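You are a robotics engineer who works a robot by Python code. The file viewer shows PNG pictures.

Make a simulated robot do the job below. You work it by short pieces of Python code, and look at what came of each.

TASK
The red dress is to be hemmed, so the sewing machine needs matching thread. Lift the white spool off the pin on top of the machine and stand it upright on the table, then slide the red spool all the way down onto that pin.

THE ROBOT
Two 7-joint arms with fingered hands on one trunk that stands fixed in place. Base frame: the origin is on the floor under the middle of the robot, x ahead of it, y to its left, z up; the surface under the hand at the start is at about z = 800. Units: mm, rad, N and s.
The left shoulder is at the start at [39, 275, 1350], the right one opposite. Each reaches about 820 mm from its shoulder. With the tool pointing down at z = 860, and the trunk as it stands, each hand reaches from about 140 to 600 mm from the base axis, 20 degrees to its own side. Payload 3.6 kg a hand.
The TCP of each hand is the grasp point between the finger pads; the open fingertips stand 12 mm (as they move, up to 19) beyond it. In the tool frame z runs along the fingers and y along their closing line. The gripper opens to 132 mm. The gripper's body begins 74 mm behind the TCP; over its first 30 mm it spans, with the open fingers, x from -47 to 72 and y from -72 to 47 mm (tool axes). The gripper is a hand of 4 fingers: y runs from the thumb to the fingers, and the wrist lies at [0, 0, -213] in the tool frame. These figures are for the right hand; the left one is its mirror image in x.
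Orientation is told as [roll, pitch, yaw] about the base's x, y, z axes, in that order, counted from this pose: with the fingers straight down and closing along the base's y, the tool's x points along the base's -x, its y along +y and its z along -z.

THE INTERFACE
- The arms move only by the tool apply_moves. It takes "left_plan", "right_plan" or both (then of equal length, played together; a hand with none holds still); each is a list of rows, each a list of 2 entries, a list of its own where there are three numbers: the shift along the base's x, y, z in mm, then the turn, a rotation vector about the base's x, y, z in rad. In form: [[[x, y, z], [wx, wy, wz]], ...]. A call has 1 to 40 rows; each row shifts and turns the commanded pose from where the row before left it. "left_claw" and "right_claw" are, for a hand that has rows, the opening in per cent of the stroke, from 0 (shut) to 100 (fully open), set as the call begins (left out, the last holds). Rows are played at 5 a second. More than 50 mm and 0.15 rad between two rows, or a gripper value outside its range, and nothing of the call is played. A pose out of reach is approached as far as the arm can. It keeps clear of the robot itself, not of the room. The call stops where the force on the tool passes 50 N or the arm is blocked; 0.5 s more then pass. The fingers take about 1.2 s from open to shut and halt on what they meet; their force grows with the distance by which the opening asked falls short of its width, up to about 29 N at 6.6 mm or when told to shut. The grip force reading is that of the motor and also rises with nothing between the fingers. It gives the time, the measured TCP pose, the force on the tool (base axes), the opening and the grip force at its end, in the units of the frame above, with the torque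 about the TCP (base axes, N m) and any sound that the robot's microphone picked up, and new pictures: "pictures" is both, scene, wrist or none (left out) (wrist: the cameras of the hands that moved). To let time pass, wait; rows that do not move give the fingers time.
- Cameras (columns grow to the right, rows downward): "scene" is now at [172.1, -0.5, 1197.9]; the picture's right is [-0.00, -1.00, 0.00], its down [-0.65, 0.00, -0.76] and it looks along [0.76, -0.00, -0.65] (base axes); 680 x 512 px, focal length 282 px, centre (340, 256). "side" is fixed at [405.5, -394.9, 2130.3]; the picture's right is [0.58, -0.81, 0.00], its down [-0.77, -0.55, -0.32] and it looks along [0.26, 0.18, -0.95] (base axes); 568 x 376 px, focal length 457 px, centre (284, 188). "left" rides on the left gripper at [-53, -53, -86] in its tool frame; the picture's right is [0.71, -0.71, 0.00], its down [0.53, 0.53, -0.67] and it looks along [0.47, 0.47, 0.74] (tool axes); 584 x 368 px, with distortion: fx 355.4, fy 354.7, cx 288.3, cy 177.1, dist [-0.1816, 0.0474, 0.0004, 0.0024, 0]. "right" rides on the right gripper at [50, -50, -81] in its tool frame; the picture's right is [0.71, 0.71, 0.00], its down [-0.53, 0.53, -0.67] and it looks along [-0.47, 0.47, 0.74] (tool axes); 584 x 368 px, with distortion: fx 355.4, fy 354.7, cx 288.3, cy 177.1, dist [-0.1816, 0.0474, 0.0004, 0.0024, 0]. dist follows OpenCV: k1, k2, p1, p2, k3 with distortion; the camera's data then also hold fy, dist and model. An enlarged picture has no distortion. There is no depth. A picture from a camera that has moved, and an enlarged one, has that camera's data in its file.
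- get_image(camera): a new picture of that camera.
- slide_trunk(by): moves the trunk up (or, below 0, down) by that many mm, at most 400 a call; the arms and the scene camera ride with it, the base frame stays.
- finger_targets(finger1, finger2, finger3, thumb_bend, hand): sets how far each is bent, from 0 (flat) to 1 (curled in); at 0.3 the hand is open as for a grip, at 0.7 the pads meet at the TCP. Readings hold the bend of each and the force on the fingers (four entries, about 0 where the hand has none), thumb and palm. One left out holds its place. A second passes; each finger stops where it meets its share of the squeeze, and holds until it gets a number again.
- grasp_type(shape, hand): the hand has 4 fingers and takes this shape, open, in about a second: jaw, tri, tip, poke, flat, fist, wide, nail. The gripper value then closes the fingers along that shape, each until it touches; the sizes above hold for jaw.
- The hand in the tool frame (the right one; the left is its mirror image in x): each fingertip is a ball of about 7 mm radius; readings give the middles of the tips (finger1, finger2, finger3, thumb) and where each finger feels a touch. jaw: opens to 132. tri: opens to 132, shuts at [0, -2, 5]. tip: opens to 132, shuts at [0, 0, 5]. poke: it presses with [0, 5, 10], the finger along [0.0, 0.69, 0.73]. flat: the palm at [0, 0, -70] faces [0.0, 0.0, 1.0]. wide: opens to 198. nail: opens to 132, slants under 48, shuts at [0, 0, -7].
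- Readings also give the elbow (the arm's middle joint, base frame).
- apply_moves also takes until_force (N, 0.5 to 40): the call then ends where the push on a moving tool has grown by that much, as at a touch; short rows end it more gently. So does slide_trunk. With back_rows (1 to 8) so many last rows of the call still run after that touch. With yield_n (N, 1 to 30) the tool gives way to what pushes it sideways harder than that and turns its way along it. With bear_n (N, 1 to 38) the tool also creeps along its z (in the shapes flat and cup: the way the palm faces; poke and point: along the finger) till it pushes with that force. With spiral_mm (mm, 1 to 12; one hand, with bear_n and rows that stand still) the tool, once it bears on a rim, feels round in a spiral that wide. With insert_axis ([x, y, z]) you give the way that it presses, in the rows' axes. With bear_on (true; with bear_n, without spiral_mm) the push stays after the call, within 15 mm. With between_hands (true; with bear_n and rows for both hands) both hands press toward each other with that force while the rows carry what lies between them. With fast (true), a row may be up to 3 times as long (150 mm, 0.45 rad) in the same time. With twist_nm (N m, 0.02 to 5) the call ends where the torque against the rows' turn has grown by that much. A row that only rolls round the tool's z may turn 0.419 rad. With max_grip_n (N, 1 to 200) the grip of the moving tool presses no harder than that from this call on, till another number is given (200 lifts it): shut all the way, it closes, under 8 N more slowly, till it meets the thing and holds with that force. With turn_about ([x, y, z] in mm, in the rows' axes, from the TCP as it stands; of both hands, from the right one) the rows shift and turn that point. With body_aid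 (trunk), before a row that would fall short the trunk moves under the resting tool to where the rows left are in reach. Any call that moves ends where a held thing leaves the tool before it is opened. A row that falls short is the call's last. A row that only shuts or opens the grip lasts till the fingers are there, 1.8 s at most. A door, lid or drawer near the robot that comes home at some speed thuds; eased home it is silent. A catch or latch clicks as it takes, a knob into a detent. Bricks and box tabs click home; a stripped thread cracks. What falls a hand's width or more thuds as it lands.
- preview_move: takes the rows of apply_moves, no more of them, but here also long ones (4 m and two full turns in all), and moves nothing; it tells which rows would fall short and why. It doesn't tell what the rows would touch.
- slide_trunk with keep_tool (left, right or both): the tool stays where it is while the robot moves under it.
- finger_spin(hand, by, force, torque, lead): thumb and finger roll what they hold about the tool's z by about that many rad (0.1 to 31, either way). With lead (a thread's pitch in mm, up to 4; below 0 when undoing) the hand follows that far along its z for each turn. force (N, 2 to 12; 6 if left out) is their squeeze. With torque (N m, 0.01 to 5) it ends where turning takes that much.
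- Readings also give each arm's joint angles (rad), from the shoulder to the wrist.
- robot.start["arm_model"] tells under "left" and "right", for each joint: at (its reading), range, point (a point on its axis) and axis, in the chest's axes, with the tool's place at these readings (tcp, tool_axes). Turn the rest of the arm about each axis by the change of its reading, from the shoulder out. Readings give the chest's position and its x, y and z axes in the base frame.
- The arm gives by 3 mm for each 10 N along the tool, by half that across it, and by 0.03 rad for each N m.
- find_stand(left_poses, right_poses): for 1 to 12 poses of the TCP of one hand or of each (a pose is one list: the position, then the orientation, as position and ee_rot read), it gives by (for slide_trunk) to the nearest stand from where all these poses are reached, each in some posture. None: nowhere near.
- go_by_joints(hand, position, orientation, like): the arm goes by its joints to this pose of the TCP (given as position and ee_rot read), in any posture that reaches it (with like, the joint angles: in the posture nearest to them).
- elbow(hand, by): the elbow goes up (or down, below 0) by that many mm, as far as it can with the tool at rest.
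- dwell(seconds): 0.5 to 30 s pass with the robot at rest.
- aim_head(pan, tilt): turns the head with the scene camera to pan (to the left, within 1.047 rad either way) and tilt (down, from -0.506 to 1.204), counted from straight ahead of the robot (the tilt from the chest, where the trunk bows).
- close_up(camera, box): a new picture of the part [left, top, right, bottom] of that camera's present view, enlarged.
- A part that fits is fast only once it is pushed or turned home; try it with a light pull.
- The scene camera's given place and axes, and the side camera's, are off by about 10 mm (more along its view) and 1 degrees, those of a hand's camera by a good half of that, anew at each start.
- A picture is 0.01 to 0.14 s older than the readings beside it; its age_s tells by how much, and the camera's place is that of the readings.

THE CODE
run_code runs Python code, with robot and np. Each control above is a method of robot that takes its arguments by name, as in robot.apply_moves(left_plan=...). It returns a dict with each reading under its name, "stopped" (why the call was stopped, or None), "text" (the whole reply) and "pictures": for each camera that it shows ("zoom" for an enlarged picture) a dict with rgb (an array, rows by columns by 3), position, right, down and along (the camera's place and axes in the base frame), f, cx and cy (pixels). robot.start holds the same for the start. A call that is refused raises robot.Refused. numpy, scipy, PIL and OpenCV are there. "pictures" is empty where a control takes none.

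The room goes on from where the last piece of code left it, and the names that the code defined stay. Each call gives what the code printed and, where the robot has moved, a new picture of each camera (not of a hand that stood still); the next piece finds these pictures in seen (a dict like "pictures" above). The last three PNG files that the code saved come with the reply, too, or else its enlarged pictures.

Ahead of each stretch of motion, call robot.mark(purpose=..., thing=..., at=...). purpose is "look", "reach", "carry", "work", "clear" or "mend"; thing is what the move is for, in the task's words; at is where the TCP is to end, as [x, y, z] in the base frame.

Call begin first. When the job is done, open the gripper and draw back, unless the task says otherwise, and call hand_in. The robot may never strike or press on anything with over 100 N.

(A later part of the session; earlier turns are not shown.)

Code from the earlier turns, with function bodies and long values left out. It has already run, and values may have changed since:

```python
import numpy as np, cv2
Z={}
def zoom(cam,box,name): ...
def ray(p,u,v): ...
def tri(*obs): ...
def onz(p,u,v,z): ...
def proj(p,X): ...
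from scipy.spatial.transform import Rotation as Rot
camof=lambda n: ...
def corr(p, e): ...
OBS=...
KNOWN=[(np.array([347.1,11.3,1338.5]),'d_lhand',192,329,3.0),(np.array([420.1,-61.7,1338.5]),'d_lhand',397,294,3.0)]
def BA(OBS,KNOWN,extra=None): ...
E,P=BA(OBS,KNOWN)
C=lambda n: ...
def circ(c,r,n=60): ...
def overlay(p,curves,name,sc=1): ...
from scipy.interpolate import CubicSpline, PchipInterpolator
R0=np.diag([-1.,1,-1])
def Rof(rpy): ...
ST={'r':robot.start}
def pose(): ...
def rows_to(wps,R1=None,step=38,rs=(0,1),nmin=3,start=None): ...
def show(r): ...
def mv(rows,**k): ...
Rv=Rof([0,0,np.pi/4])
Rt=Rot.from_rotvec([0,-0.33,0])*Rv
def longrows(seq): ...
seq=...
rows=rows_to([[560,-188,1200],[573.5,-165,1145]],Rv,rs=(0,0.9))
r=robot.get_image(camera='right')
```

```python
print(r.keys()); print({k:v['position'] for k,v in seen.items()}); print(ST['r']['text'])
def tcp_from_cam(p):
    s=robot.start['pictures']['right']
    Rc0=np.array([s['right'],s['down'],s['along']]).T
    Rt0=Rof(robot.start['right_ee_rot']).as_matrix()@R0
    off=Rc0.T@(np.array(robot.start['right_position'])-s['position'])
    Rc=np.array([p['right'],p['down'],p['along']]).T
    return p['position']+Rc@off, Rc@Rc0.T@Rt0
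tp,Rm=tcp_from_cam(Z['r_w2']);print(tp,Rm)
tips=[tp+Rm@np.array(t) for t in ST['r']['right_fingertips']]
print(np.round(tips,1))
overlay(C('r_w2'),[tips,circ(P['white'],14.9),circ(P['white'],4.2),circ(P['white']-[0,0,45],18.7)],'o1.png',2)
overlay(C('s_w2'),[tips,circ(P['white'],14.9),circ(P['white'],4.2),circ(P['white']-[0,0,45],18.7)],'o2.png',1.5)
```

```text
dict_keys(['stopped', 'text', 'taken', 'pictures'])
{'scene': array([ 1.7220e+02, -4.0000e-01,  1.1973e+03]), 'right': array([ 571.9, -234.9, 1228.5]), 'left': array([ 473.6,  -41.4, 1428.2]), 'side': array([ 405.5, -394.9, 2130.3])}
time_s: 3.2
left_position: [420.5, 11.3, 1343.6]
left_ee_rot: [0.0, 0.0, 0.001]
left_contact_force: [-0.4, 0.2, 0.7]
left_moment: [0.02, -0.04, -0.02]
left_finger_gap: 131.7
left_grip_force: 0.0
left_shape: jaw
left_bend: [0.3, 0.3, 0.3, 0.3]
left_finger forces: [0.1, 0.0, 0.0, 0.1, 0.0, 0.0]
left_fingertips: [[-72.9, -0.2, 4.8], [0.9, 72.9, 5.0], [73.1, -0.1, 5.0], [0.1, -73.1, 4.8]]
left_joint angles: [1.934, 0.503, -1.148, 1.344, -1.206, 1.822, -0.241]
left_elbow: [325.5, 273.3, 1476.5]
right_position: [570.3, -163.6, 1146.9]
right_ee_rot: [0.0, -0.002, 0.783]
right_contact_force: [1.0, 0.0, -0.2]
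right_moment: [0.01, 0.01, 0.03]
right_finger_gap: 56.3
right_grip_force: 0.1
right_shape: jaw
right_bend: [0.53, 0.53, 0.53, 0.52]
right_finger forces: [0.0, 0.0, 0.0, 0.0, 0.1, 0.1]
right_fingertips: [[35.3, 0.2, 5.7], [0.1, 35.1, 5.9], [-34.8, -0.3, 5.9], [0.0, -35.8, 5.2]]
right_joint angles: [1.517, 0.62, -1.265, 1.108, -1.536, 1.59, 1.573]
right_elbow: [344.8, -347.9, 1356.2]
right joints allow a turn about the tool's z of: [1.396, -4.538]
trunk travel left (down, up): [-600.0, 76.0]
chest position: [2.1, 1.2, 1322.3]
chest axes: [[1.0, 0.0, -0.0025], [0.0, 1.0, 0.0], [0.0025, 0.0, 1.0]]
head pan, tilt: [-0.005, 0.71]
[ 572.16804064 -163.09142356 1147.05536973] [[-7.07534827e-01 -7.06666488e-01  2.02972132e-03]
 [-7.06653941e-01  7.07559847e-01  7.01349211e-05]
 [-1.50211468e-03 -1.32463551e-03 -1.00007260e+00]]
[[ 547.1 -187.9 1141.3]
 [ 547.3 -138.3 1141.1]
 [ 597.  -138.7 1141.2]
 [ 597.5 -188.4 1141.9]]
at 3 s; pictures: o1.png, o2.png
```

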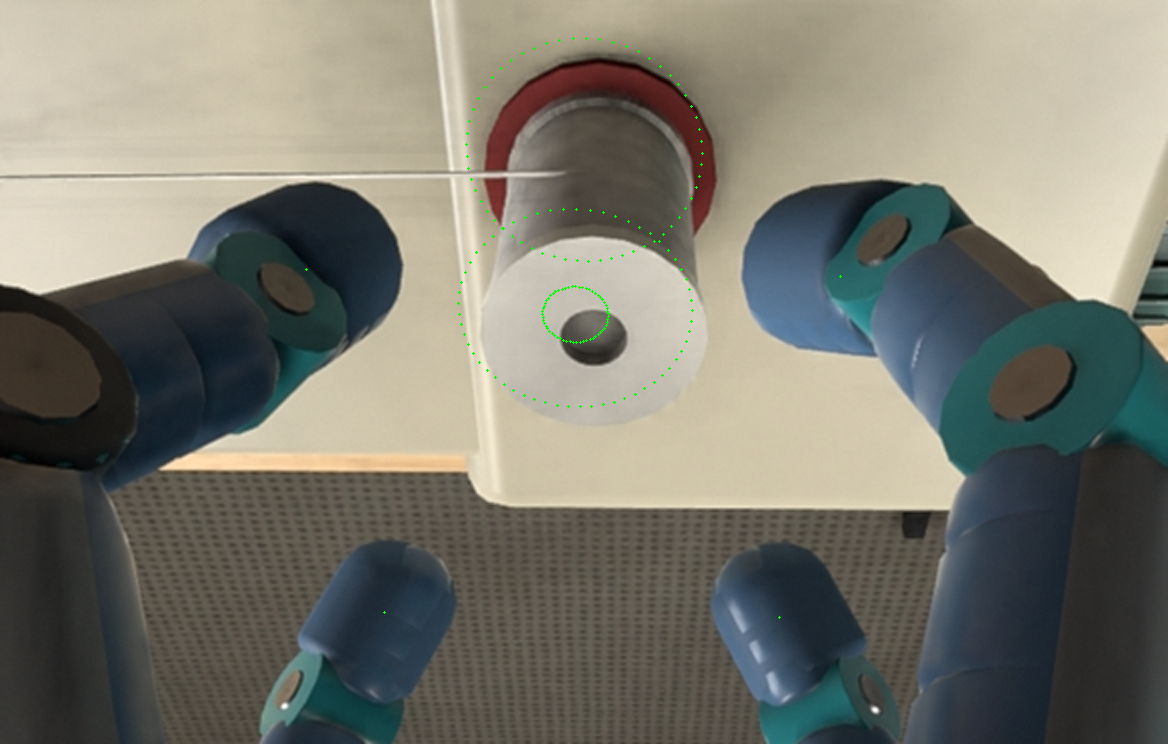

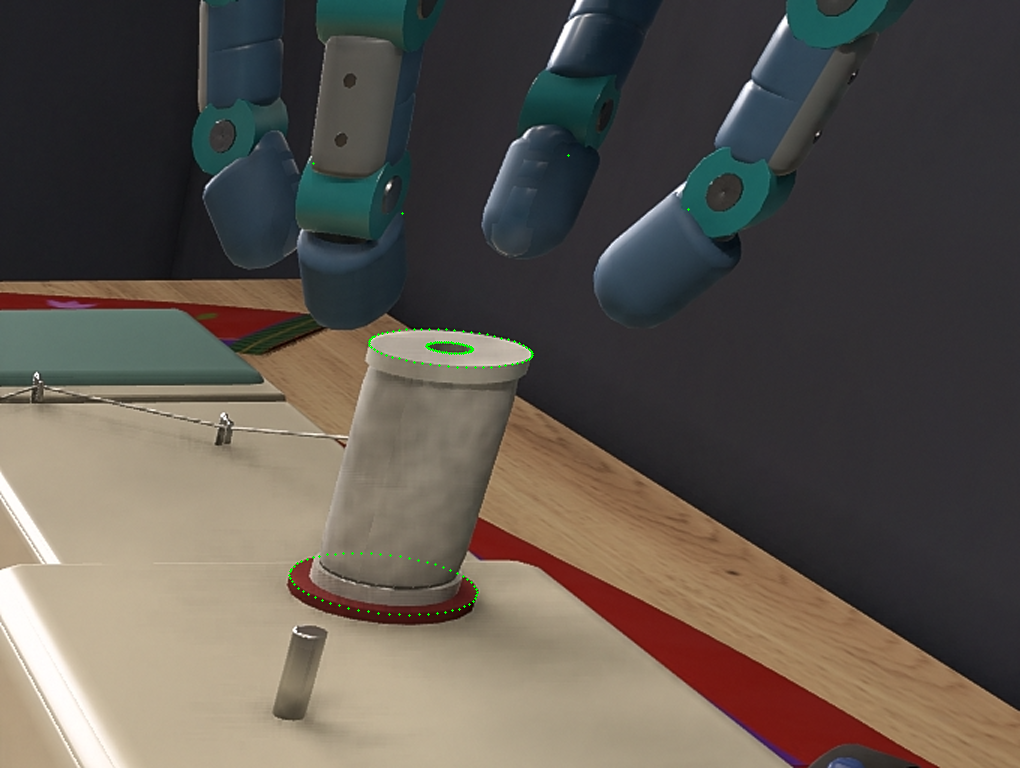

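```python
OBS['white']+= [('r_w2',296.8,168.5),('s_w2',299.5,232)]
OBS['felt']=[('s_white',297,338),('d_white',250,198),('r_white',271,157),('r_w2',300.5,85.5),('s_w2',255.5,389)]
OBS['guide']+=[('s_w2',149.5,282),('r_1',68,85)]
KN0=[(k[0],k[1],k[2],k[3],8.0) for k in KNOWN]
KNOWN=KN0+[(tips[0],'s_w2',424,190,3),(tips[1],'s_w2',234,193,3),(tips[2],'s_w2',170,155,3),(tips[3],'s_w2',347,146,3),
 (tips[0],'r_w2',411,133,5),(tips[1],'r_w2',386,301,4),(tips[2],'r_w2',198,300,4),(tips[3],'r_w2',161,133,5)]
def ex(E,P):
    return list((P['white'][:2]-P['felt'][:2])/0.7)
E,P=BA(OBS,KNOWN,ex)
for X,im,u,v,s in KNOWN: print(im,(proj(C(im),X)-[u,v]).round(1))
for n in OBS: print(n,[(im,(proj(C(im),P[n])-[u,v]).round(1).tolist()) for im,u,v in OBS[n]])
```

```text
cost 31.99696580836997
scene [ -4.8 -23.1   0.5] [-0.18 -0.36  0.58]
side [0.7 5.1 7.2] [-0.21  0.66  0.68]
right [  4.   -3.3 -13.8] [-0.53  0.11 -0.33]
left [ 2.5 -2.1 -0.2] [0.26 0.27 0.1 ]
white [ 570.4 -169.5 1125.8] [0.5 0.4 0.4]
bob [ 506.4 -130.4 1095.1] [0.6 0.5 0.7]
red [ 416.  -142.3  852.9] [1.1 1.2 2. ]
purple [ 344.5 -110.   853. ] [1.2 1.4 2.1]
knot [341.2  99.7 809.7] [1.4 2.5 3.6]
corner [277.4 138.5 810.5] [1.5 2.9 3.8]
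guide [ 682.2 -168.7 1083.3] [1.1 0.7 0.8]
felt [ 570.3 -169.3 1081.6] [0.6 0.5 0.5]
d_lhand [-0.6 -1.3]
d_lhand [-3.1 -0.5]
s_w2 [-3.2 -2. ]
s_w2 [-0.5 -1.6]
s_w2 [ 7.9 -1.5]
s_w2 [-1.5  2. ]
r_w2 [-1.2  4.2]
r_w2 [-1.8 -3.4]
r_w2 [-0.2 -4.1]
r_w2 [1.1 2.1]
white [('s_white', [-0.6, -0.1]), ('d_white', [-0.2, 0.3]), ('r_white', [-0.4, 1.2]), ('r_w2', [1.0, -1.1]), ('s_w2', [-0.1, -0.1])]
bob [('s_white', [0.5, 0.8]), ('d_white', [1.2, -0.4]), ('r_white', [0.9, 1.4])]
red [('s_red', [-0.1, -0.7]), ('d_red', [-0.4, 0.4]), ('r_red', [0.1, -0.4])]
purple [('s_red', [-0.1, 0.5]), ('d_red', [0.6, -0.6])]
knot [('s_corner', [-0.1, -0.3]), ('l_corner', [0.2, 0.3]), ('d_mach', [0.3, 0.5])]
corner [('s_corner', [0.0, 0.3]), ('l_corner', [-0.0, -0.5]), ('d_mach', [-0.5, -0.8]), ('r_mach', [-0.6, -0.1])]
guide [('s_white', [0.2, 1.5]), ('r_white', [1.1, 0.9]), ('s_w2', [1.2, -0.2]), ('r_1', [-2.1, 0.8])]
felt [('s_white', [-0.5, -1.0]), ('d_white', [-1.1, 0.4]), ('r_white', [-1.1, -2.3]), ('r_w2', [-0.0, -0.0]), ('s_w2', [-0.8, -0.7])]
at 3 s; pictures: none, as the robot has not moved
```

```python
from scipy.ndimage import map_coordinates, gaussian_filter
def edge_pts(p,c,r,n=48,win=5,sign=-1,angs=None,minq=6):
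    # refine the outline of a horizontal circle (c,r) in picture p; sign -1: darker outside
    g=gaussian_filter(p['rgb'].astype(float).mean(2),0.7);out=[]
    cc=proj(p,c)
    for t in (angs if angs is not None else np.linspace(0,2*np.pi,n,endpoint=False)):
        a=proj(p,np.array(c)+r*np.array([np.cos(t),np.sin(t),0]));b=proj(p,np.array(c)+r*np.array([np.cos(t+.01),np.sin(t+.01),0]))
        tn=(b-a)/np.linalg.norm(b-a);nn=np.array([tn[1],-tn[0]]);nn*=np.sign(nn@(a-cc))
        s=np.arange(-win,win+.01,.1);q=a+s[:,None]*nn
        v=map_coordinates(g,[q[:,1],q[:,0]],order=3,mode='nearest');dv=np.gradient(v,.1)*sign
        i=dv.argmax()
        if dv[i]>minq and 2<i<len(s)-3: out.append(q[i]+0.5)
    return np.array(out)
RIM={}
for n,im,rr in [('white','d_white',14.9),('white','r_white',14.6),('white','r_w2',14.1),('white','s_white',14.7),('red','d_red',14.8),('red','s_red',14.6),('red','r_red',14.6),('purple','d_red',14.8),('purple','s_red',14.6)]:
    pts=edge_pts(C(im),P[n],rr);RIM[(n,im)]=pts
    X=np.array([onz(C(im),u,v,P[n][2]) for u,v in pts]);d=np.linalg.norm(X[:,:2]-P[n][:2],axis=1)
    print(n,im,len(pts),np.median(d).round(2),d.std().round(2))
def rimres(E,P,r=None):
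    out=[];ds=[]
    for (n,im),pts in RIM.items():
        p=corr(Z[im],E[camof(im)])
        D=p['along']+((pts[:,0]-p['cx'])/p['f'])[:,None]*p['right']+((pts[:,1]-p['cy'])/p['f'])[:,None]*p['down']
        X=p['position']+D*((P[n][2]-p['position'][2])/D[:,2])[:,None]
        ds.append(np.median(np.linalg.norm(X[:,:2]-P[n][:2],axis=1)))
    ds=np.array(ds);ST['rad']=ds
    return list((ds-ds.mean())/0.12)
sig={'scene':(np.array([10,10,20]),0.015),'side':(np.array([10,10,20]),0.015),'right':(np.array([6,6,15]),0.009),'left':(np.array([6,6,15]),0.009)}
KNOWN=KNOWN[:6]+[(tips[0],'r_w2',404,135,5),(tips[1],'r_w2',381,297,4),(tips[2],'r_w2',203,296,4),(tips[3],'r_w2',168,135,5)]
ex2=lambda E,P: ex(E,P)+rimres(E,P)
E,P=BA(OBS,KNOWN,ex2);print(ST['rad'].round(2))
for X,im,u,v,s in KNOWN: print(im,(proj(C(im),X)-[u,v]).round(1))
```

```text
white d_white 46 14.83 0.48
white r_white 48 14.77 0.2
white r_w2 27 13.78 0.45
white s_white 48 14.17 0.34
red d_red 48 14.85 0.16
red s_red 44 14.65 0.38
red r_red 48 14.69 0.51
purple d_red 48 14.84 0.2
purple s_red 45 14.69 0.27
cost 20.86159788924566
scene [ -5.1 -22.2   0.7] [-0.16 -0.2   0.35]
side [-0.6  1.2  8.6] [-0.42  0.74  0.54]
right [  4.9  -2.9 -18.5] [-0.49 -0.21 -0.41]
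left [ 3.7 -3.4  0.5] [0.3  0.29 0.1 ]
white [ 570.9 -169.8 1126. ] [0.5 0.4 0.4]
bob [ 506.6 -130.7 1094.9] [0.6 0.6 0.7]
red [ 416.  -143.9  852.5] [1.2 1.3 2.1]
purple [ 344.3 -111.5  852.6] [1.3 1.6 2.1]
knot [340.9  98.  808.5] [1.5 2.7 3.6]
corner [277.1 136.7 809.1] [1.5 3.1 3.7]
guide [ 684.8 -169.6 1082.9] [1.2 0.8 0.8]
felt [ 570.8 -170.  1081.4] [0.6 0.5 0.5]
[14.78 14.84 14.64 14.71 14.81 14.69 14.78 14.78 14.74]
d_lhand [-2.1 -0.6]
d_lhand [-4.1  0.6]
s_w2 [-3.7 -0.9]
s_w2 [-0.5 -1.6]
s_w2 [ 8.  -1.4]
s_w2 [-1.7  3.1]
r_w2 [0.8 5. ]
r_w2 [ 0.6 -2.2]
r_w2 [-1.8 -3.2]
r_w2 [-0.5  2.9]
at 3 s; pictures: none, as the robot has not moved
```

```python
def pose():
    return ST['p'].copy(),ST['R']
def mv(rows,**k):
    r=robot.apply_moves(right_plan=rows,**k);ST['r']=r
    ST['p']=np.array(r['right_position'],float);ST['R']=Rof(r['right_ee_rot']);return r
ST['p']=np.array([572.0,-163.2,1147.0]);ST['R']=Rof(ST['r']['right_ee_rot'])
robot.mark(purpose='reach',thing='white spool',at=[570.9,-169.8,1115])
rows=rows_to([[571.1,-168.8,1134],[570.9,-169.8,1115]],Rv,step=14,nmin=4)
r=mv(rows);show(r)
zoom('right',[130,30,430,300],'r_w3')
zoom('scene',[410,50,570,170],'s_w3')
print(tcp_from_cam(Z['r_w3'])[0])
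```

```text
stopped None
time_s 4.2
right_position [569.4, -173.0, 1114.6]
right_ee_rot [0.0, -0.002, 0.783]
right_contact_force [0.6, 0.5, 0.1]
right_moment [0.02, -0.02, 0.0]
right_finger_gap 56.3
right_grip_force 0.1
right_finger forces [0.1, 0.1, 0.1, 0.0, 0.1, 0.0]
right_fingertips [[35.3, 0.2, 5.7], [0.1, 35.1, 5.9], [-34.8, -0.3, 5.9], [0.0, -35.8, 5.2]]
right_joint angles [1.463, 0.627, -1.285, 1.127, -1.562, 1.536, 1.571]
right_elbow [343.4, -356.1, 1338.1]
r_w3 {'position': array([ 570.3, -241.4, 1195.2]), 'right': array([-1.0e+00,  3.4e-03, -6.0e-04]), 'down': array([0.0021, 0.7421, 0.6703]), 'along': array([ 0.0026,  0.6703, -0.7421]), 'f': 455.9, 'cx': 305.1, 'cy': 203.8, 'age_s': 0.1, 'rgb': (372, 584, 3)}
s_w3 {'position': array([ 1.7230e+02, -5.0000e-01,  1.1972e+03]), 'right': array([-4.4e-03, -1.0e+00, -1.0e-04]), 'down': array([-0.6533,  0.0029, -0.7571]), 'along': array([ 0.7571, -0.0033, -0.6533]), 'f': 1199.5, 'cx': -297.5, 'cy': 876.5, 'age_s': 0.084, 'rgb': (512, 680, 3)}
[ 570.60907216 -169.470904   1113.86265764]
at 4 s; pictures: scene, right, side, r_w3.png, s_w3.png
```

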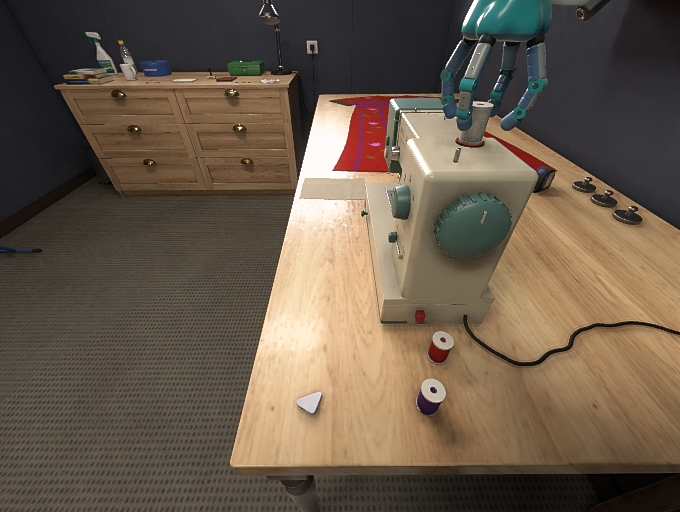

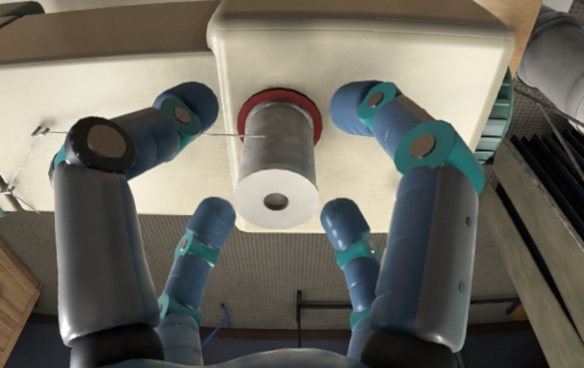

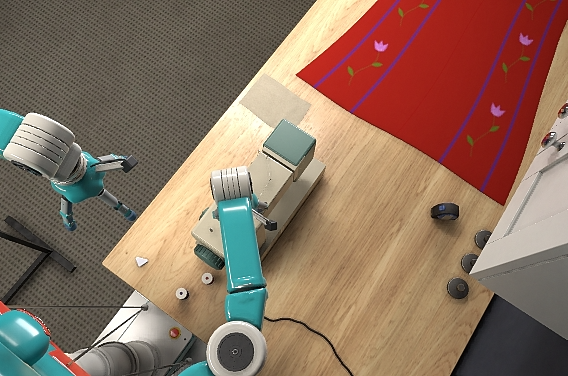

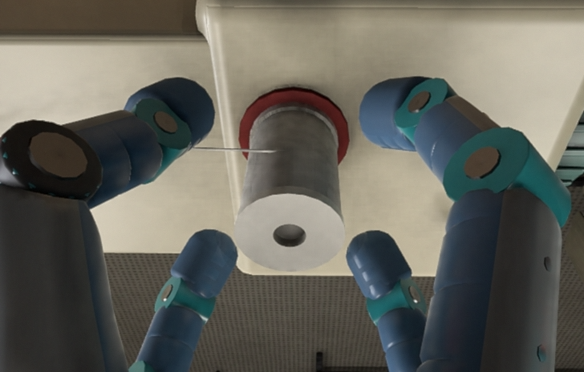

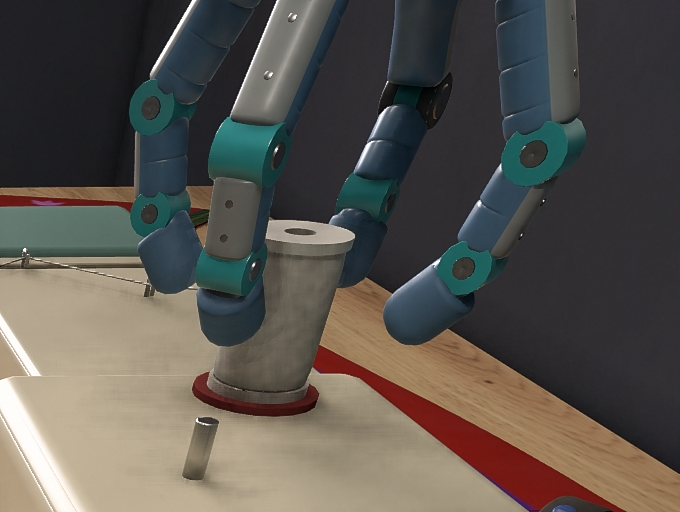

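```python
def settle():
    import time
    time.sleep(0.4)
    p=robot.get_image(camera='right')['pictures']['right']
    tp,Rm=tcp_from_cam(p);U,_,Vt=np.linalg.svd(Rm);Rm=U@Vt
    ST['p']=tp;ST['R']=Rot.from_matrix(Rm@R0.T);print('settled',tp.round(1),ST['R'].as_euler('xyz').round(4));return p
robot.mark(purpose='reach',thing='white spool',at=[570.7,-169.6,1114])
r=mv([[[0,0,0],[0,0,0]]],right_claw=0,max_grip_n=10);show(r);print(r['text'])
settle()
zoom('right',[130,30,430,300],'r_w4')
zoom('scene',[410,50,570,170],'s_w4')
```

```text
stopped None
time_s 6.1
right_position [569.2, -172.6, 1114.9]
right_ee_rot [0.0, -0.002, 0.783]
right_contact_force [-0.2, 1.4, 0.2]
right_moment [0.01, 0.0, 0.01]
right_finger_gap 26.3
right_grip_force 9.5
right_finger forces [10.2, 9.5, 10.4, 0.1, 8.9, 0.1]
right_fingertips [[18.6, 0.6, 4.2], [0.0, 18.3, 5.6], [-19.5, -0.2, 6.2], [0.4, -19.8, 4.4]]
right_joint angles [1.463, 0.625, -1.285, 1.127, -1.562, 1.538, 1.571]
right_elbow [343.4, -356.1, 1338.1]
time_s: 6.1
left_position: [420.4, 11.4, 1343.6]
left_ee_rot: [0.0, 0.0, 0.001]
left_contact_force: [-0.1, 0.1, 0.2]
left_mean force: [0.16, 0.06, -0.08]
left_moment: [0.01, -0.01, 0.01]
left_finger_gap: 131.7
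left_grip_force: 0.1
left_shape: jaw
left_bend: [0.3, 0.3, 0.3, 0.3]
left_finger forces: [0.1, 0.0, 0.0, 0.0, 0.0, 0.0]
left_fingertips: [[-72.9, -0.2, 4.8], [0.9, 72.9, 5.0], [73.1, -0.1, 5.0], [0.1, -73.1, 4.8]]
left_joint angles: [1.934, 0.503, -1.148, 1.344, -1.206, 1.822, -0.241]
left_elbow: [325.5, 273.3, 1476.5]
right_position: [569.2, -172.6, 1114.9]
right_ee_rot: [0.0, -0.002, 0.783]
right_contact_force: [-0.2, 1.4, 0.2]
right_mean force: [-0.17, 0.04, 0.04]
right_moment: [0.01, 0.0, 0.01]
right_finger_gap: 26.3
right_grip_force: 9.5
right_shape: jaw
right_bend: [0.63, 0.63, 0.62, 0.61]
right_finger forces: [10.2, 9.5, 10.4, 0.1, 8.9, 0.1]
right_fingertips: [[18.6, 0.6, 4.2], [0.0, 18.3, 5.6], [-19.5, -0.2, 6.2], [0.4, -19.8, 4.4]]
right_touch: [[14.1, 0.6, 4.2], [-0.9, 14.0, 5.5], [-15.0, -0.7, 5.0], [0.8, -15.7, 4.6]]
right_joint angles: [1.463, 0.625, -1.285, 1.127, -1.562, 1.538, 1.571]
right_elbow: [343.4, -356.1, 1338.1]
right joints allow a turn about the tool's z of: [1.396, -4.538]
trunk travel left (down, up): [-600.0, 76.0]
chest position: [2.1, 1.2, 1322.3]
chest axes: [[1.0, 0.0, -0.0025], [0.0, 1.0, 0.0], [0.0025, 0.0, 1.0]]
head pan, tilt: [-0.005, 0.71]
settled [ 570.4 -169.  1114.2] [ 7.000e-04 -2.000e-03  7.832e-01]
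r_w4 {'position': array([ 570.1, -241. , 1195.5]), 'right': array([-1.0e+00,  3.1e-03, -5.0e-04]), 'down': array([0.0019, 0.7419, 0.6705]), 'along': array([ 0.0024,  0.6705, -0.7419]), 'f': 455.9, 'cx': 305.1, 'cy': 203.8, 'age_s': 0.106, 'rgb': (372, 584, 3)}
s_w4 {'position': array([ 1.7220e+02, -4.0000e-01,  1.1973e+03]), 'right': array([-0.0044, -1.    ,  0.    ]), 'down': array([-0.6533,  0.0028, -0.7571]), 'along': array([ 0.7571, -0.0034, -0.6533]), 'f': 1199.5, 'cx': -297.5, 'cy': 876.5, 'age_s': 0.09, 'rgb': (512, 680, 3)}
at 6 s; pictures: scene, right, side, r_w4.png, s_w4.png
```

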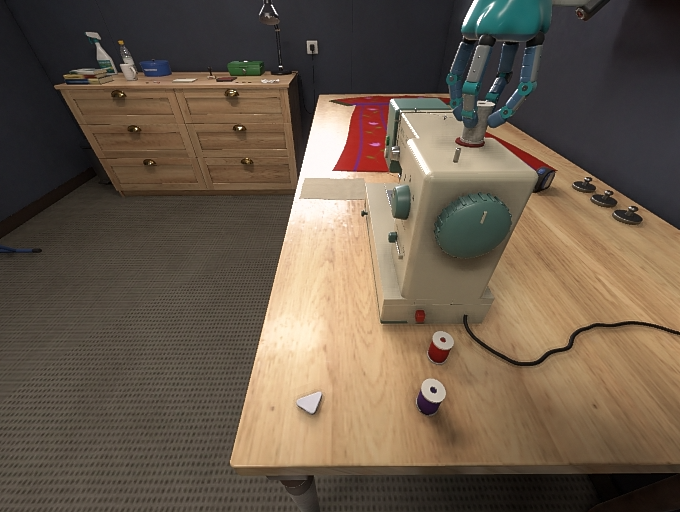

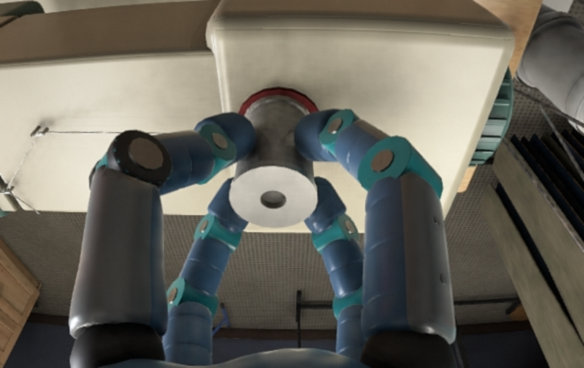

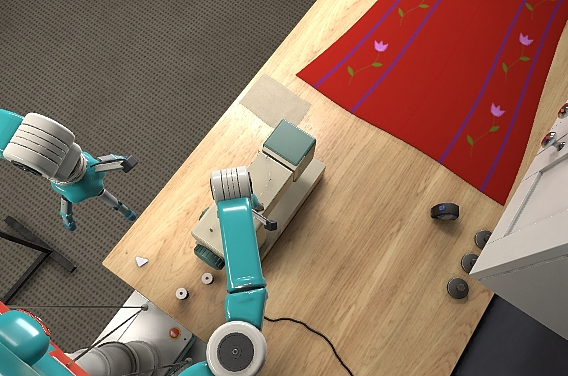

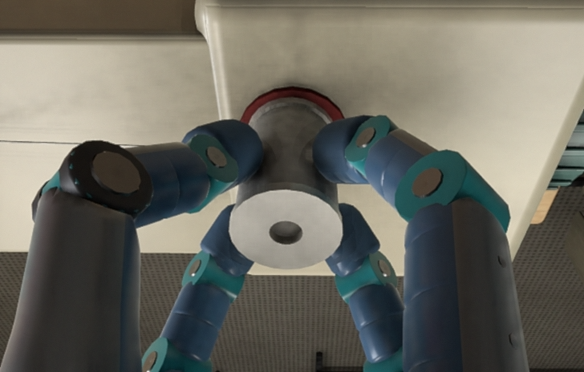

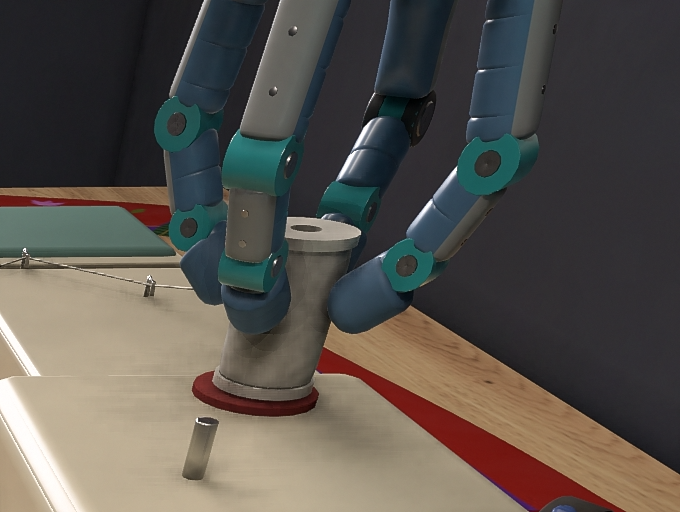

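```python
robot.mark(purpose='carry',thing='white spool',at=[570.4,-168.4,1172])
rows=[[[0,0.4,4],[0,0,0]],[[0,0.3,9],[0,0,0]],[[0,0,13],[0,0,0]],[[0,0,14],[0,0,0]],[[0,0,12],[0,0,0]],[[0,0,6],[0,0,0]]]
r=mv(rows);show(r)
settle()
zoom('right',[190,0,370,180],'r_p1')
zoom('scene',[420,75,534,161],'s_p1')
```

```text
stopped None
time_s 7.7
right_position [570.9, -172.2, 1172.7]
right_ee_rot [-0.001, -0.002, 0.784]
right_contact_force [0.1, -0.5, -0.2]
right_moment [-0.01, 0.0, 0.0]
right_finger_gap 26.3
right_grip_force 10.0
right_finger forces [10.4, 9.3, 10.2, 0.0, 9.1, 0.1]
right_fingertips [[18.6, 0.6, 4.2], [0.0, 18.3, 5.6], [-19.5, -0.2, 6.2], [0.4, -19.8, 4.4]]
right_joint angles [1.55, 0.646, -1.251, 1.11, -1.513, 1.63, 1.562]
right_elbow [344.5, -351.6, 1366.6]
settled [ 571.7 -169.7 1172.9] [-0.0011 -0.003   0.7855]
r_p1 {'position': array([ 571.4, -241.6, 1254.2]), 'right': array([-1.0e+00,  8.0e-04, -2.5e-03]), 'down': array([-0.0011,  0.7422,  0.6701]), 'along': array([ 0.0023,  0.6701, -0.7422]), 'f': 687.5, 'cx': 310.4, 'cy': 366.3, 'age_s': 0.093, 'rgb': (372, 584, 3)}
s_p1 {'position': array([ 1.7220e+02, -5.0000e-01,  1.1973e+03]), 'right': array([-4.4e-03, -1.0e+00, -1.0e-04]), 'down': array([-0.6533,  0.0029, -0.7571]), 'along': array([ 0.7571, -0.0033, -0.6533]), 'f': 1680.3, 'cx': -475.6, 'cy': 1077.6, 'age_s': 0.077, 'rgb': (512, 680, 3)}
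at 8 s; pictures: scene, right, side, r_p1.png, s_p1.png
```

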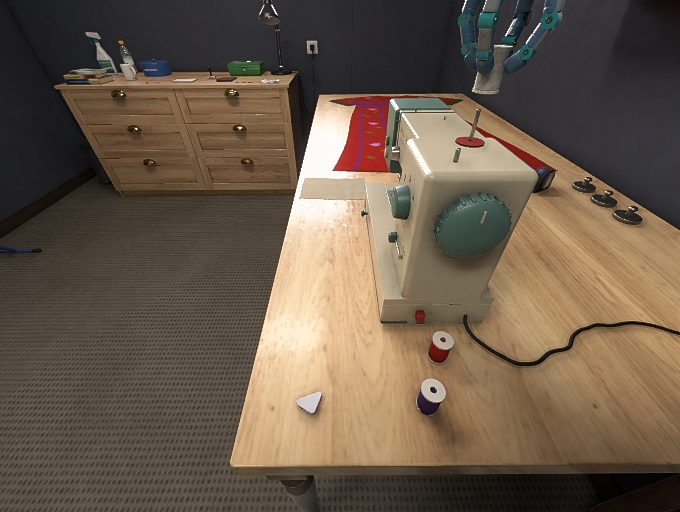

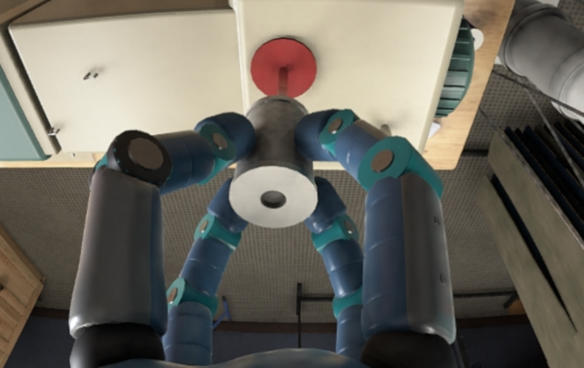

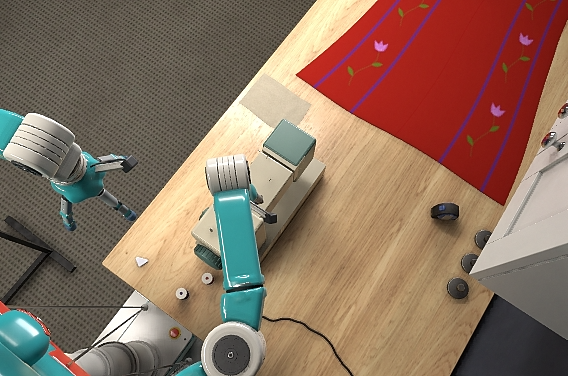

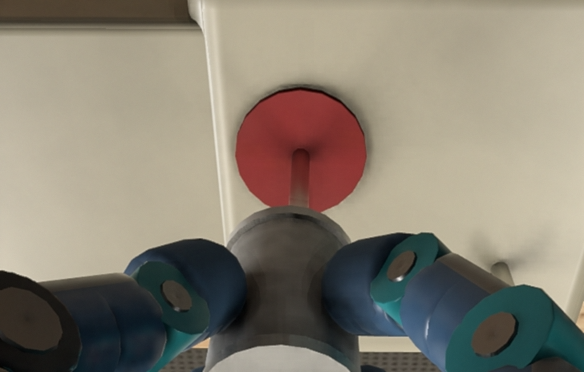

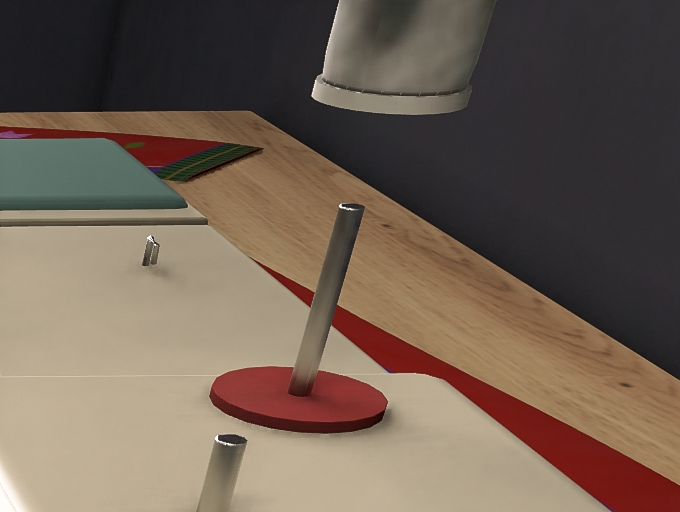

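```python
S=corr(robot.start['pictures']['scene'],E['scene'])
print('cord',[onz(S,u,v,812).round(0) for u,v in [(466,325),(480,345),(500,359),(520,364),(570,345)]])
print('wheel mark',tri((C('s_mach'),378,165),(C('d_red'),321,63),(C('r_red'),282,350))[0])
robot.mark(purpose='carry',thing='white spool',at=[345,-210,841])
rows=rows_to([[480,-192,1178],[385,-208,1130],[347,-210,1000],[345,-210,858]],Rv,step=44)
print(len(rows),robot.preview_move(right_plan=rows)['text'])
r=mv(rows);show(r)
Z['r_2']=settle()
zoom('scene',[370,300,570,450],'s_t1')
```

```text
cord [array([ 470., -207.,  812.]), array([ 432., -217.,  812.]), array([ 408., -238.,  812.]), array([ 400., -264.,  812.]), array([ 431., -359.,  812.])]
wheel mark [ 442.3 -150.3 1044.6]
14 every row is in reach
right fingertips at the last pose, as now bent (base frame): [[331.0, -225.0, 853.0], [331.0, -199.0, 853.0], [358.0, -198.0, 852.0], [358.0, -226.0, 853.0]]
stopped None
time_s 10.9
right_position [344.7, -210.9, 856.7]
right_ee_rot [0.004, 0.001, 0.784]
right_contact_force [-0.4, -0.6, -0.7]
right_moment [0.03, -0.03, 0.0]
right_finger_gap 25.6
right_grip_force 9.8
right_finger forces [9.4, 8.9, 10.3, 0.0, 9.4, 0.0]
right_fingertips [[18.6, 0.6, 4.2], [0.0, 18.3, 5.6], [-18.8, 0.1, 5.4], [0.4, -19.8, 4.4]]
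right_joint angles [0.904, 0.819, -1.532, 1.843, -2.138, 1.155, 2.121]
right_elbow [261.1, -457.5, 1202.4]
settled [ 346.3 -209.8  855.5] [0.0016 0.0015 0.7861]
s_t1 {'position': array([ 1.720e+02, -4.000e-01,  1.198e+03]), 'right': array([-0.0043, -1.    ,  0.    ]), 'down': array([-0.6532,  0.0029, -0.7572]), 'along': array([ 0.7572, -0.0033, -0.6532]), 'f': 959.6, 'cx': -102.0, 'cy': -148.6, 'age_s': 0.086, 'rgb': (512, 680, 3)}
at 11 s; pictures: scene, right, side, s_t1.png
```

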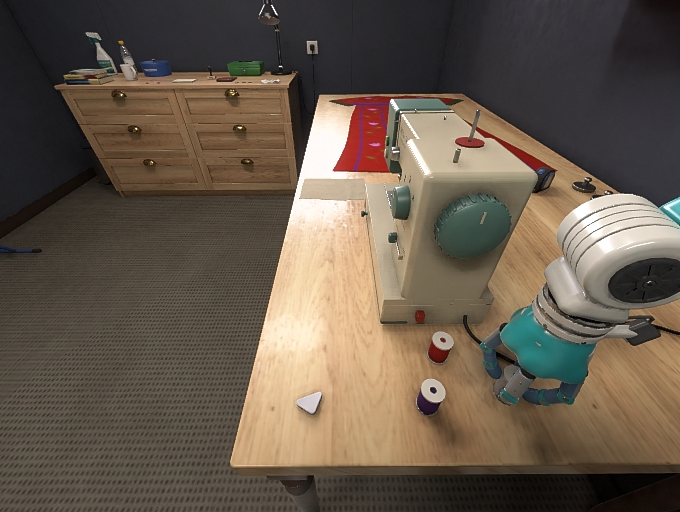

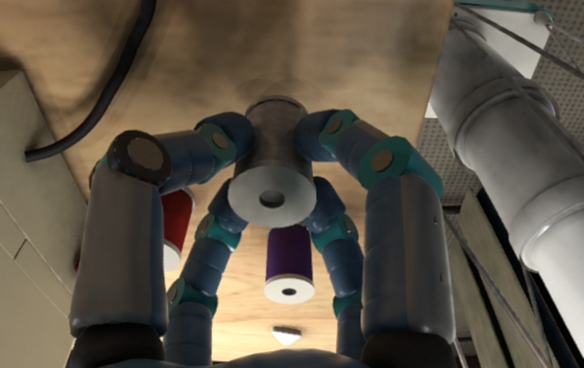

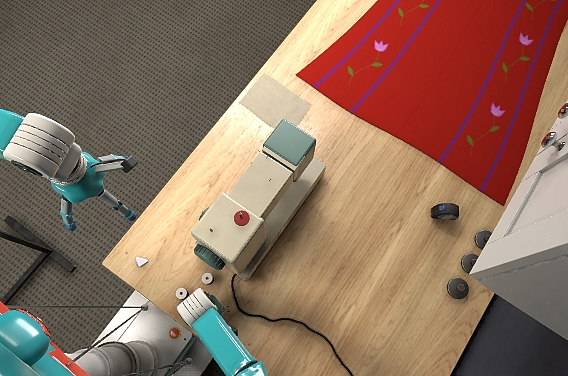

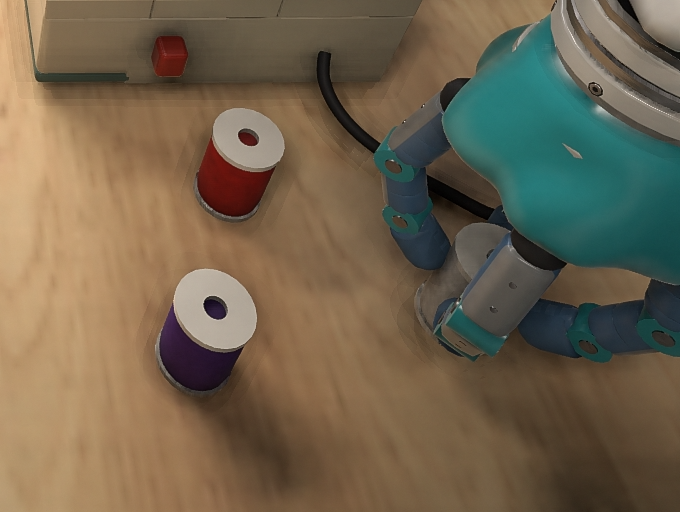

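```python
robot.mark(purpose='carry',thing='white spool',at=[346,-210,841])
rows=[[[0,0,-4],[0,0,0]]]*2+[[[0,0,-2],[0,0,0]]]*10
r=mv(rows,until_force=2.5);show(r)
Z['r_3']=settle()
zoom('right',[130,150,360,330],'r_t2')
```

```text
stopped stopped in row 12 (right hand): the force on the tool changed by as much as was asked; the commanded pose now lies on the row's line, as far along as the tool got
time_s 13.8
right_position [343.7, -211.6, 835.0]
right_ee_rot [0.002, 0.0, 0.784]
right_contact_force [1.2, -0.7, 2.9]
right_moment [0.02, -0.01, 0.0]
right_finger_gap 25.7
right_grip_force 10.1
right_finger forces [9.9, 8.8, 10.8, 0.0, 9.7, 0.0]
right_fingertips [[17.9, 0.4, 4.6], [0.0, 18.3, 5.6], [-19.6, 0.0, 5.9], [0.4, -19.8, 4.4]]
right_joint angles [0.869, 0.787, -1.543, 1.784, -2.171, 1.124, 2.107]
right_elbow [256.3, -450.0, 1186.7]
settled [ 343.4 -209.9  833.9] [1.300e-03 6.000e-04 7.861e-01]
r_t2 {'position': array([ 343.5, -281.7,  915.3]), 'right': array([-1.0e+00,  2.0e-04,  1.8e-03]), 'down': array([0.0013, 0.7428, 0.6695]), 'along': array([-0.0012,  0.6695, -0.7428]), 'f': 682.9, 'cx': 385.0, 'cy': 54.3, 'age_s': 0.087, 'rgb': (372, 584, 3)}
at 14 s; pictures: scene, right, side, r_t2.png
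```

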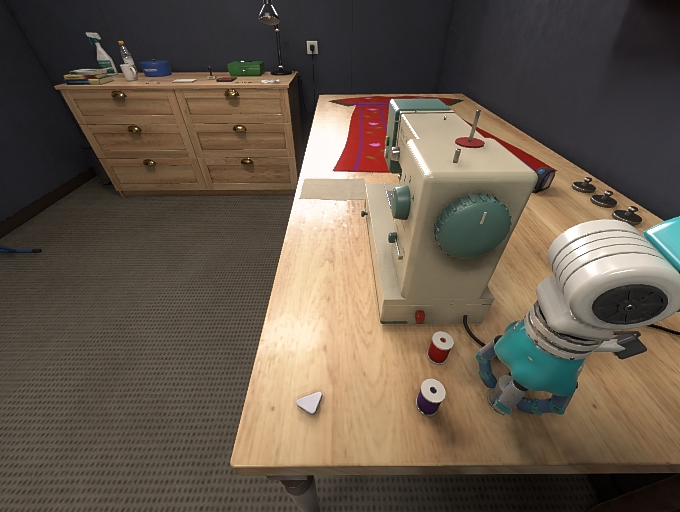

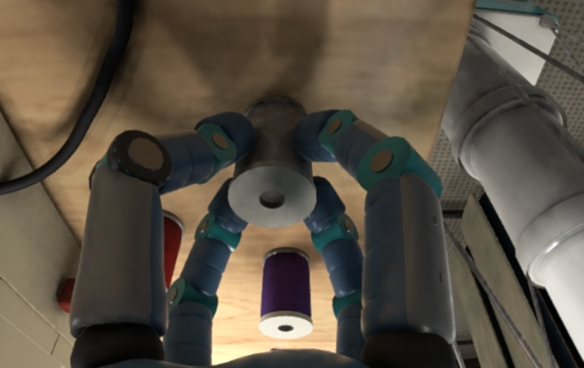

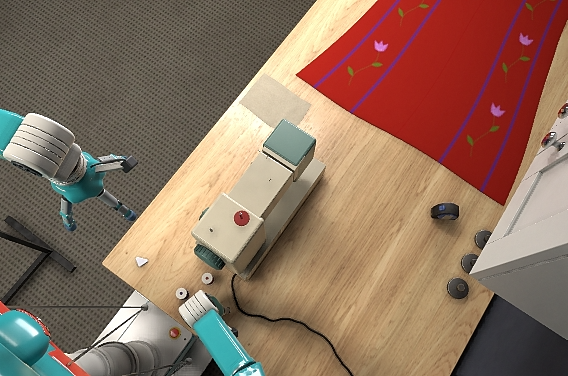

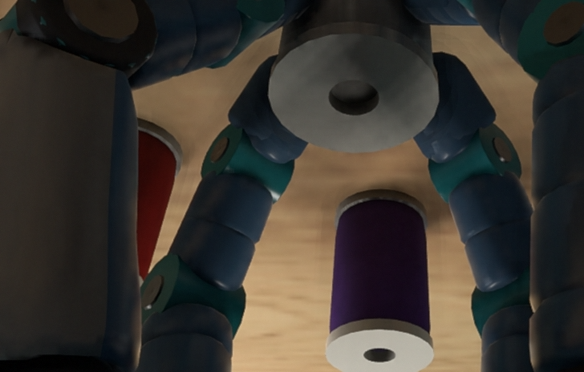

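```python
OBS['purple']+=[('r_t2',380,355),('r_2',289,292),('s_t1',215,307.5)]
OBS['red']+=[('s_t1',248,137.5)]
ex3=lambda E,P: ex2(E,P)+[(P['red'][2]-846)/1.0]
E,P=BA(OBS,KNOWN,ex3)
Rt=Rot.from_rotvec([0,-0.30,0])*Rv
ST['p']=np.array([343.8,-210.6,834.5])
robot.mark(purpose='clear',thing='white spool',at=[344,-210,880])
r=mv([[[0,0,0],[0,0,0]]]+[[[0,0,z],[0,0,0]] for z in (6,14,16,10)],right_claw=44);show(r)
ST['p']=np.array([343.8,-210.6,880.5]);ST['R']=Rv
pre=np.array([P['red'][0]-13,P['red'][1],880])
robot.mark(purpose='reach',thing='red spool',at=[float(P['red'][0]-1.5),float(P['red'][1]),834])
rows=rows_to([[368,-172,892],pre],Rt,step=30,rs=(0,0.85))
print(len(rows))
r=mv(rows);show(r)
Z['r_4']=settle()
zoom('right',[130,30,430,300],'r_r1')
zoom('scene',[370,300,570,450],'s_r1')
```

```text
cost 28.315262281122994
scene [ -9.1 -19.6  -5.1] [-0.2  -0.15  0.56]
side [ 3.3 -0.8 -4. ] [-0.5   0.63  0.76]
right [  4.8  -2.4 -21.6] [-0.33 -0.29 -0.22]
left [ 2.4 -1.4  1.1] [0.12 0.15 0.11]
white [ 571.2 -169.9 1125.5] [0.5 0.4 0.3]
bob [ 506.3 -130.1 1093.9] [0.6 0.5 0.6]
red [ 413.9 -142.6  846.3] [0.7 1.  0.7]
purple [ 341.1 -109.6  846.4] [0.6 1.2 0.8]
knot [338.2 104.6 801.2] [1.3 1.9 2.8]
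corner [273.3 144.5 801.5] [1.2 2.2 2.8]
guide [ 686.7 -170.  1081.6] [1.  0.8 0.7]
felt [ 571.1 -170.1 1080.1] [0.6 0.5 0.4]
stopped None
time_s 16.3
right_position [342.3, -213.0, 880.8]
right_ee_rot [0.002, 0.002, 0.782]
right_contact_force [-0.1, -0.4, 0.4]
right_moment [0.0, -0.03, -0.02]
right_finger_gap 57.6
right_grip_force 0.0
right_finger forces [0.0, 0.1, 0.0, 0.0, 0.0, 0.0]
right_fingertips [[35.6, -1.0, 6.2], [-0.6, 34.7, 5.8], [-35.7, -0.4, 5.2], [0.5, -35.3, 4.6]]
right_joint angles [0.92, 0.859, -1.501, 1.922, -2.117, 1.204, 2.138]
right_elbow [257.9, -463.7, 1213.8]
6
stopped None
time_s 17.7
right_position [400.1, -143.4, 880.5]
right_ee_rot [-0.216, -0.208, 0.807]
right_contact_force [-0.6, -0.5, -0.1]
right_moment [0.0, 0.0, 0.0]
right_finger_gap 57.6
right_grip_force 0.0
right_finger forces [0.0, 0.1, 0.0, 0.1, 0.0, 0.0]
right_fingertips [[35.6, -1.0, 6.2], [0.5, 36.4, 6.3], [-35.7, -0.4, 5.2], [0.5, -35.3, 4.6]]
right_joint angles [0.941, 0.653, -1.511, 1.831, -2.464, 1.248, 2.342]
right_elbow [281.5, -406.8, 1186.3]
settled [ 400.  -143.2  878.8] [-0.2159 -0.2066  0.8078]
r_r1 {'position': array([ 376. , -214.7,  956.9]), 'right': array([-9.561e-01,  5.000e-04, -2.930e-01]), 'down': array([-0.1949,  0.7453,  0.6375]), 'along': array([ 0.2186,  0.6667, -0.7125]), 'f': 455.9, 'cx': 305.1, 'cy': 203.8, 'age_s': 0.105, 'rgb': (372, 584, 3)}
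s_r1 {'position': array([ 1.7210e+02, -3.0000e-01,  1.1984e+03]), 'right': array([-4.4e-03, -1.0e+00,  1.0e-04]), 'down': array([-0.6532,  0.0028, -0.7571]), 'along': array([ 0.7571, -0.0034, -0.6532]), 'f': 959.6, 'cx': -102.0, 'cy': -148.6, 'age_s': 0.089, 'rgb': (512, 680, 3)}
at 18 s; pictures: scene, right, side, r_r1.png, s_r1.png
```

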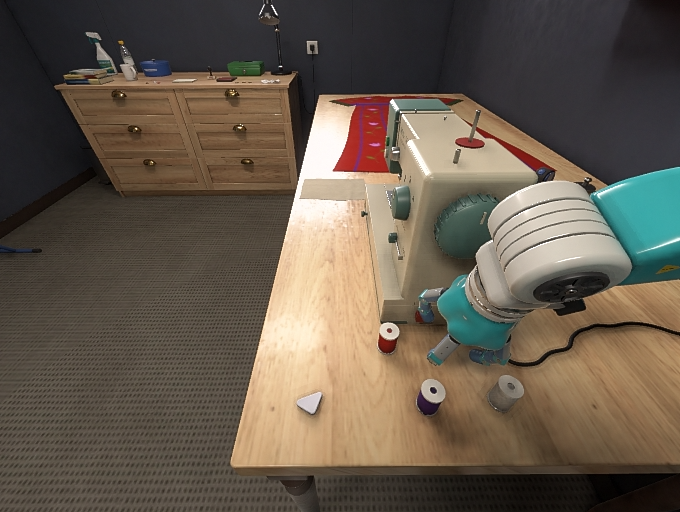

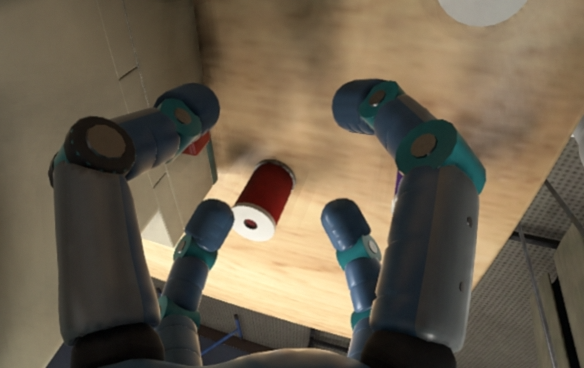

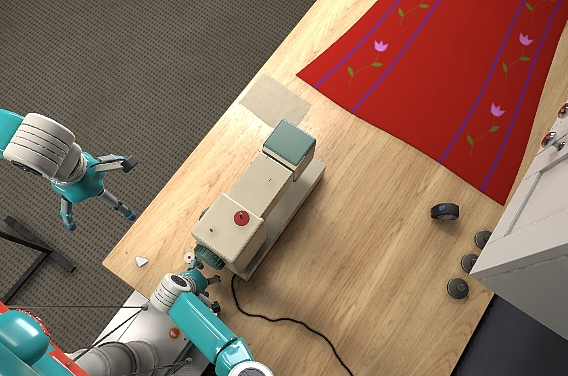

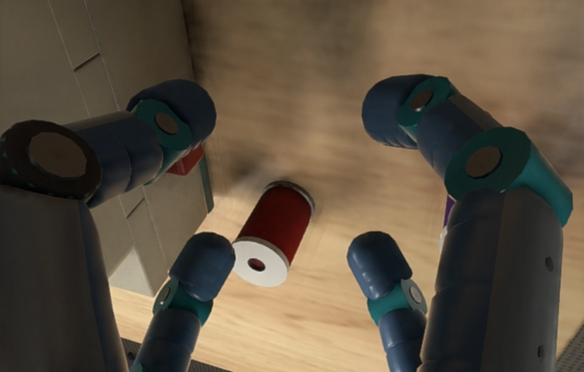

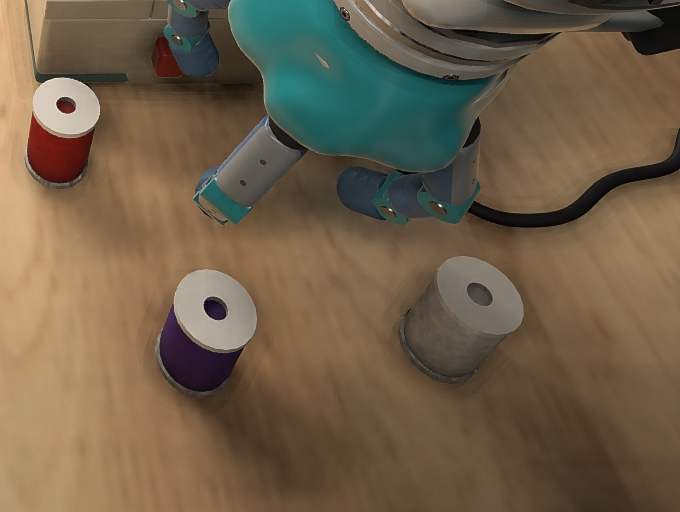

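```python
print(ST['r']['text'])
zoom('scene',[340,290,454,376],'s_r2')
zoom('side',[150,230,245,293],'d_r2')
zoom('right',[200,140,340,260],'r_r2')
```

```text
time_s: 17.7
left_position: [420.5, 11.4, 1343.1]
left_ee_rot: [0.0, 0.0, 0.001]
left_contact_force: [0.2, 0.4, -0.5]
left_moment: [0.0, -0.02, -0.04]
left_finger_gap: 131.7
left_grip_force: 0.1
left_shape: jaw
left_bend: [0.3, 0.3, 0.3, 0.3]
left_finger forces: [0.0, 0.0, 0.0, 0.0, 0.1, 0.0]
left_fingertips: [[-72.9, -0.2, 4.8], [0.9, 72.9, 5.0], [73.1, -0.1, 5.0], [0.1, -73.1, 4.8]]
left_joint angles: [1.932, 0.503, -1.148, 1.347, -1.208, 1.819, -0.239]
left_elbow: [322.4, 272.8, 1478.9]
right_position: [400.1, -143.4, 880.5]
right_ee_rot: [-0.216, -0.208, 0.807]
right_contact_force: [-0.6, -0.5, -0.1]
right_moment: [0.0, 0.0, 0.0]
right_finger_gap: 57.6
right_grip_force: 0.0
right_shape: jaw
right_bend: [0.52, 0.52, 0.52, 0.52]
right_finger forces: [0.0, 0.1, 0.0, 0.1, 0.0, 0.0]
right_fingertips: [[35.6, -1.0, 6.2], [0.5, 36.4, 6.3], [-35.7, -0.4, 5.2], [0.5, -35.3, 4.6]]
right_joint angles: [0.941, 0.653, -1.511, 1.831, -2.464, 1.248, 2.342]
right_elbow: [281.5, -406.8, 1186.3]
right joints allow a turn about the tool's z of: [1.222, -6.283]
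trunk travel left (down, up): [-600.0, 76.0]
chest position: [2.9, 0.2, 1323.4]
chest axes: [[1.0, 0.0, -0.0024], [0.0, 1.0, -0.0001], [0.0024, 0.0001, 1.0]]
head pan, tilt: [-0.005, 0.71]
s_r2 {'position': array([ 1.7210e+02, -3.0000e-01,  1.1984e+03]), 'right': array([-4.4e-03, -1.0e+00,  1.0e-04]), 'down': array([-0.6532,  0.0028, -0.7571]), 'along': array([ 0.7571, -0.0034, -0.6532]), 'f': 1680.3, 'cx': 0.7, 'cy': -202.4, 'age_s': 0.089, 'rgb': (512, 680, 3)}
d_r2 {'position': array([ 405.5, -394.9, 2130.3]), 'right': array([ 0.583 , -0.8124,  0.    ]), 'down': array([-0.771 , -0.5533, -0.3154]), 'along': array([ 0.2563,  0.1839, -0.9489]), 'f': 2725.8, 'cx': 800.3, 'cy': -250.7, 'age_s': 0.09, 'rgb': (376, 568, 3)}
r_r2 {'position': array([ 376. , -214.7,  956.9]), 'right': array([-9.561e-01,  5.000e-04, -2.930e-01]), 'down': array([-0.1949,  0.7453,  0.6375]), 'along': array([ 0.2186,  0.6667, -0.7125]), 'f': 1078.2, 'cx': 349.7, 'cy': 114.4, 'age_s': 0.105, 'rgb': (372, 584, 3)}
at 18 s; pictures: s_r2.png, d_r2.png, r_r2.png
```

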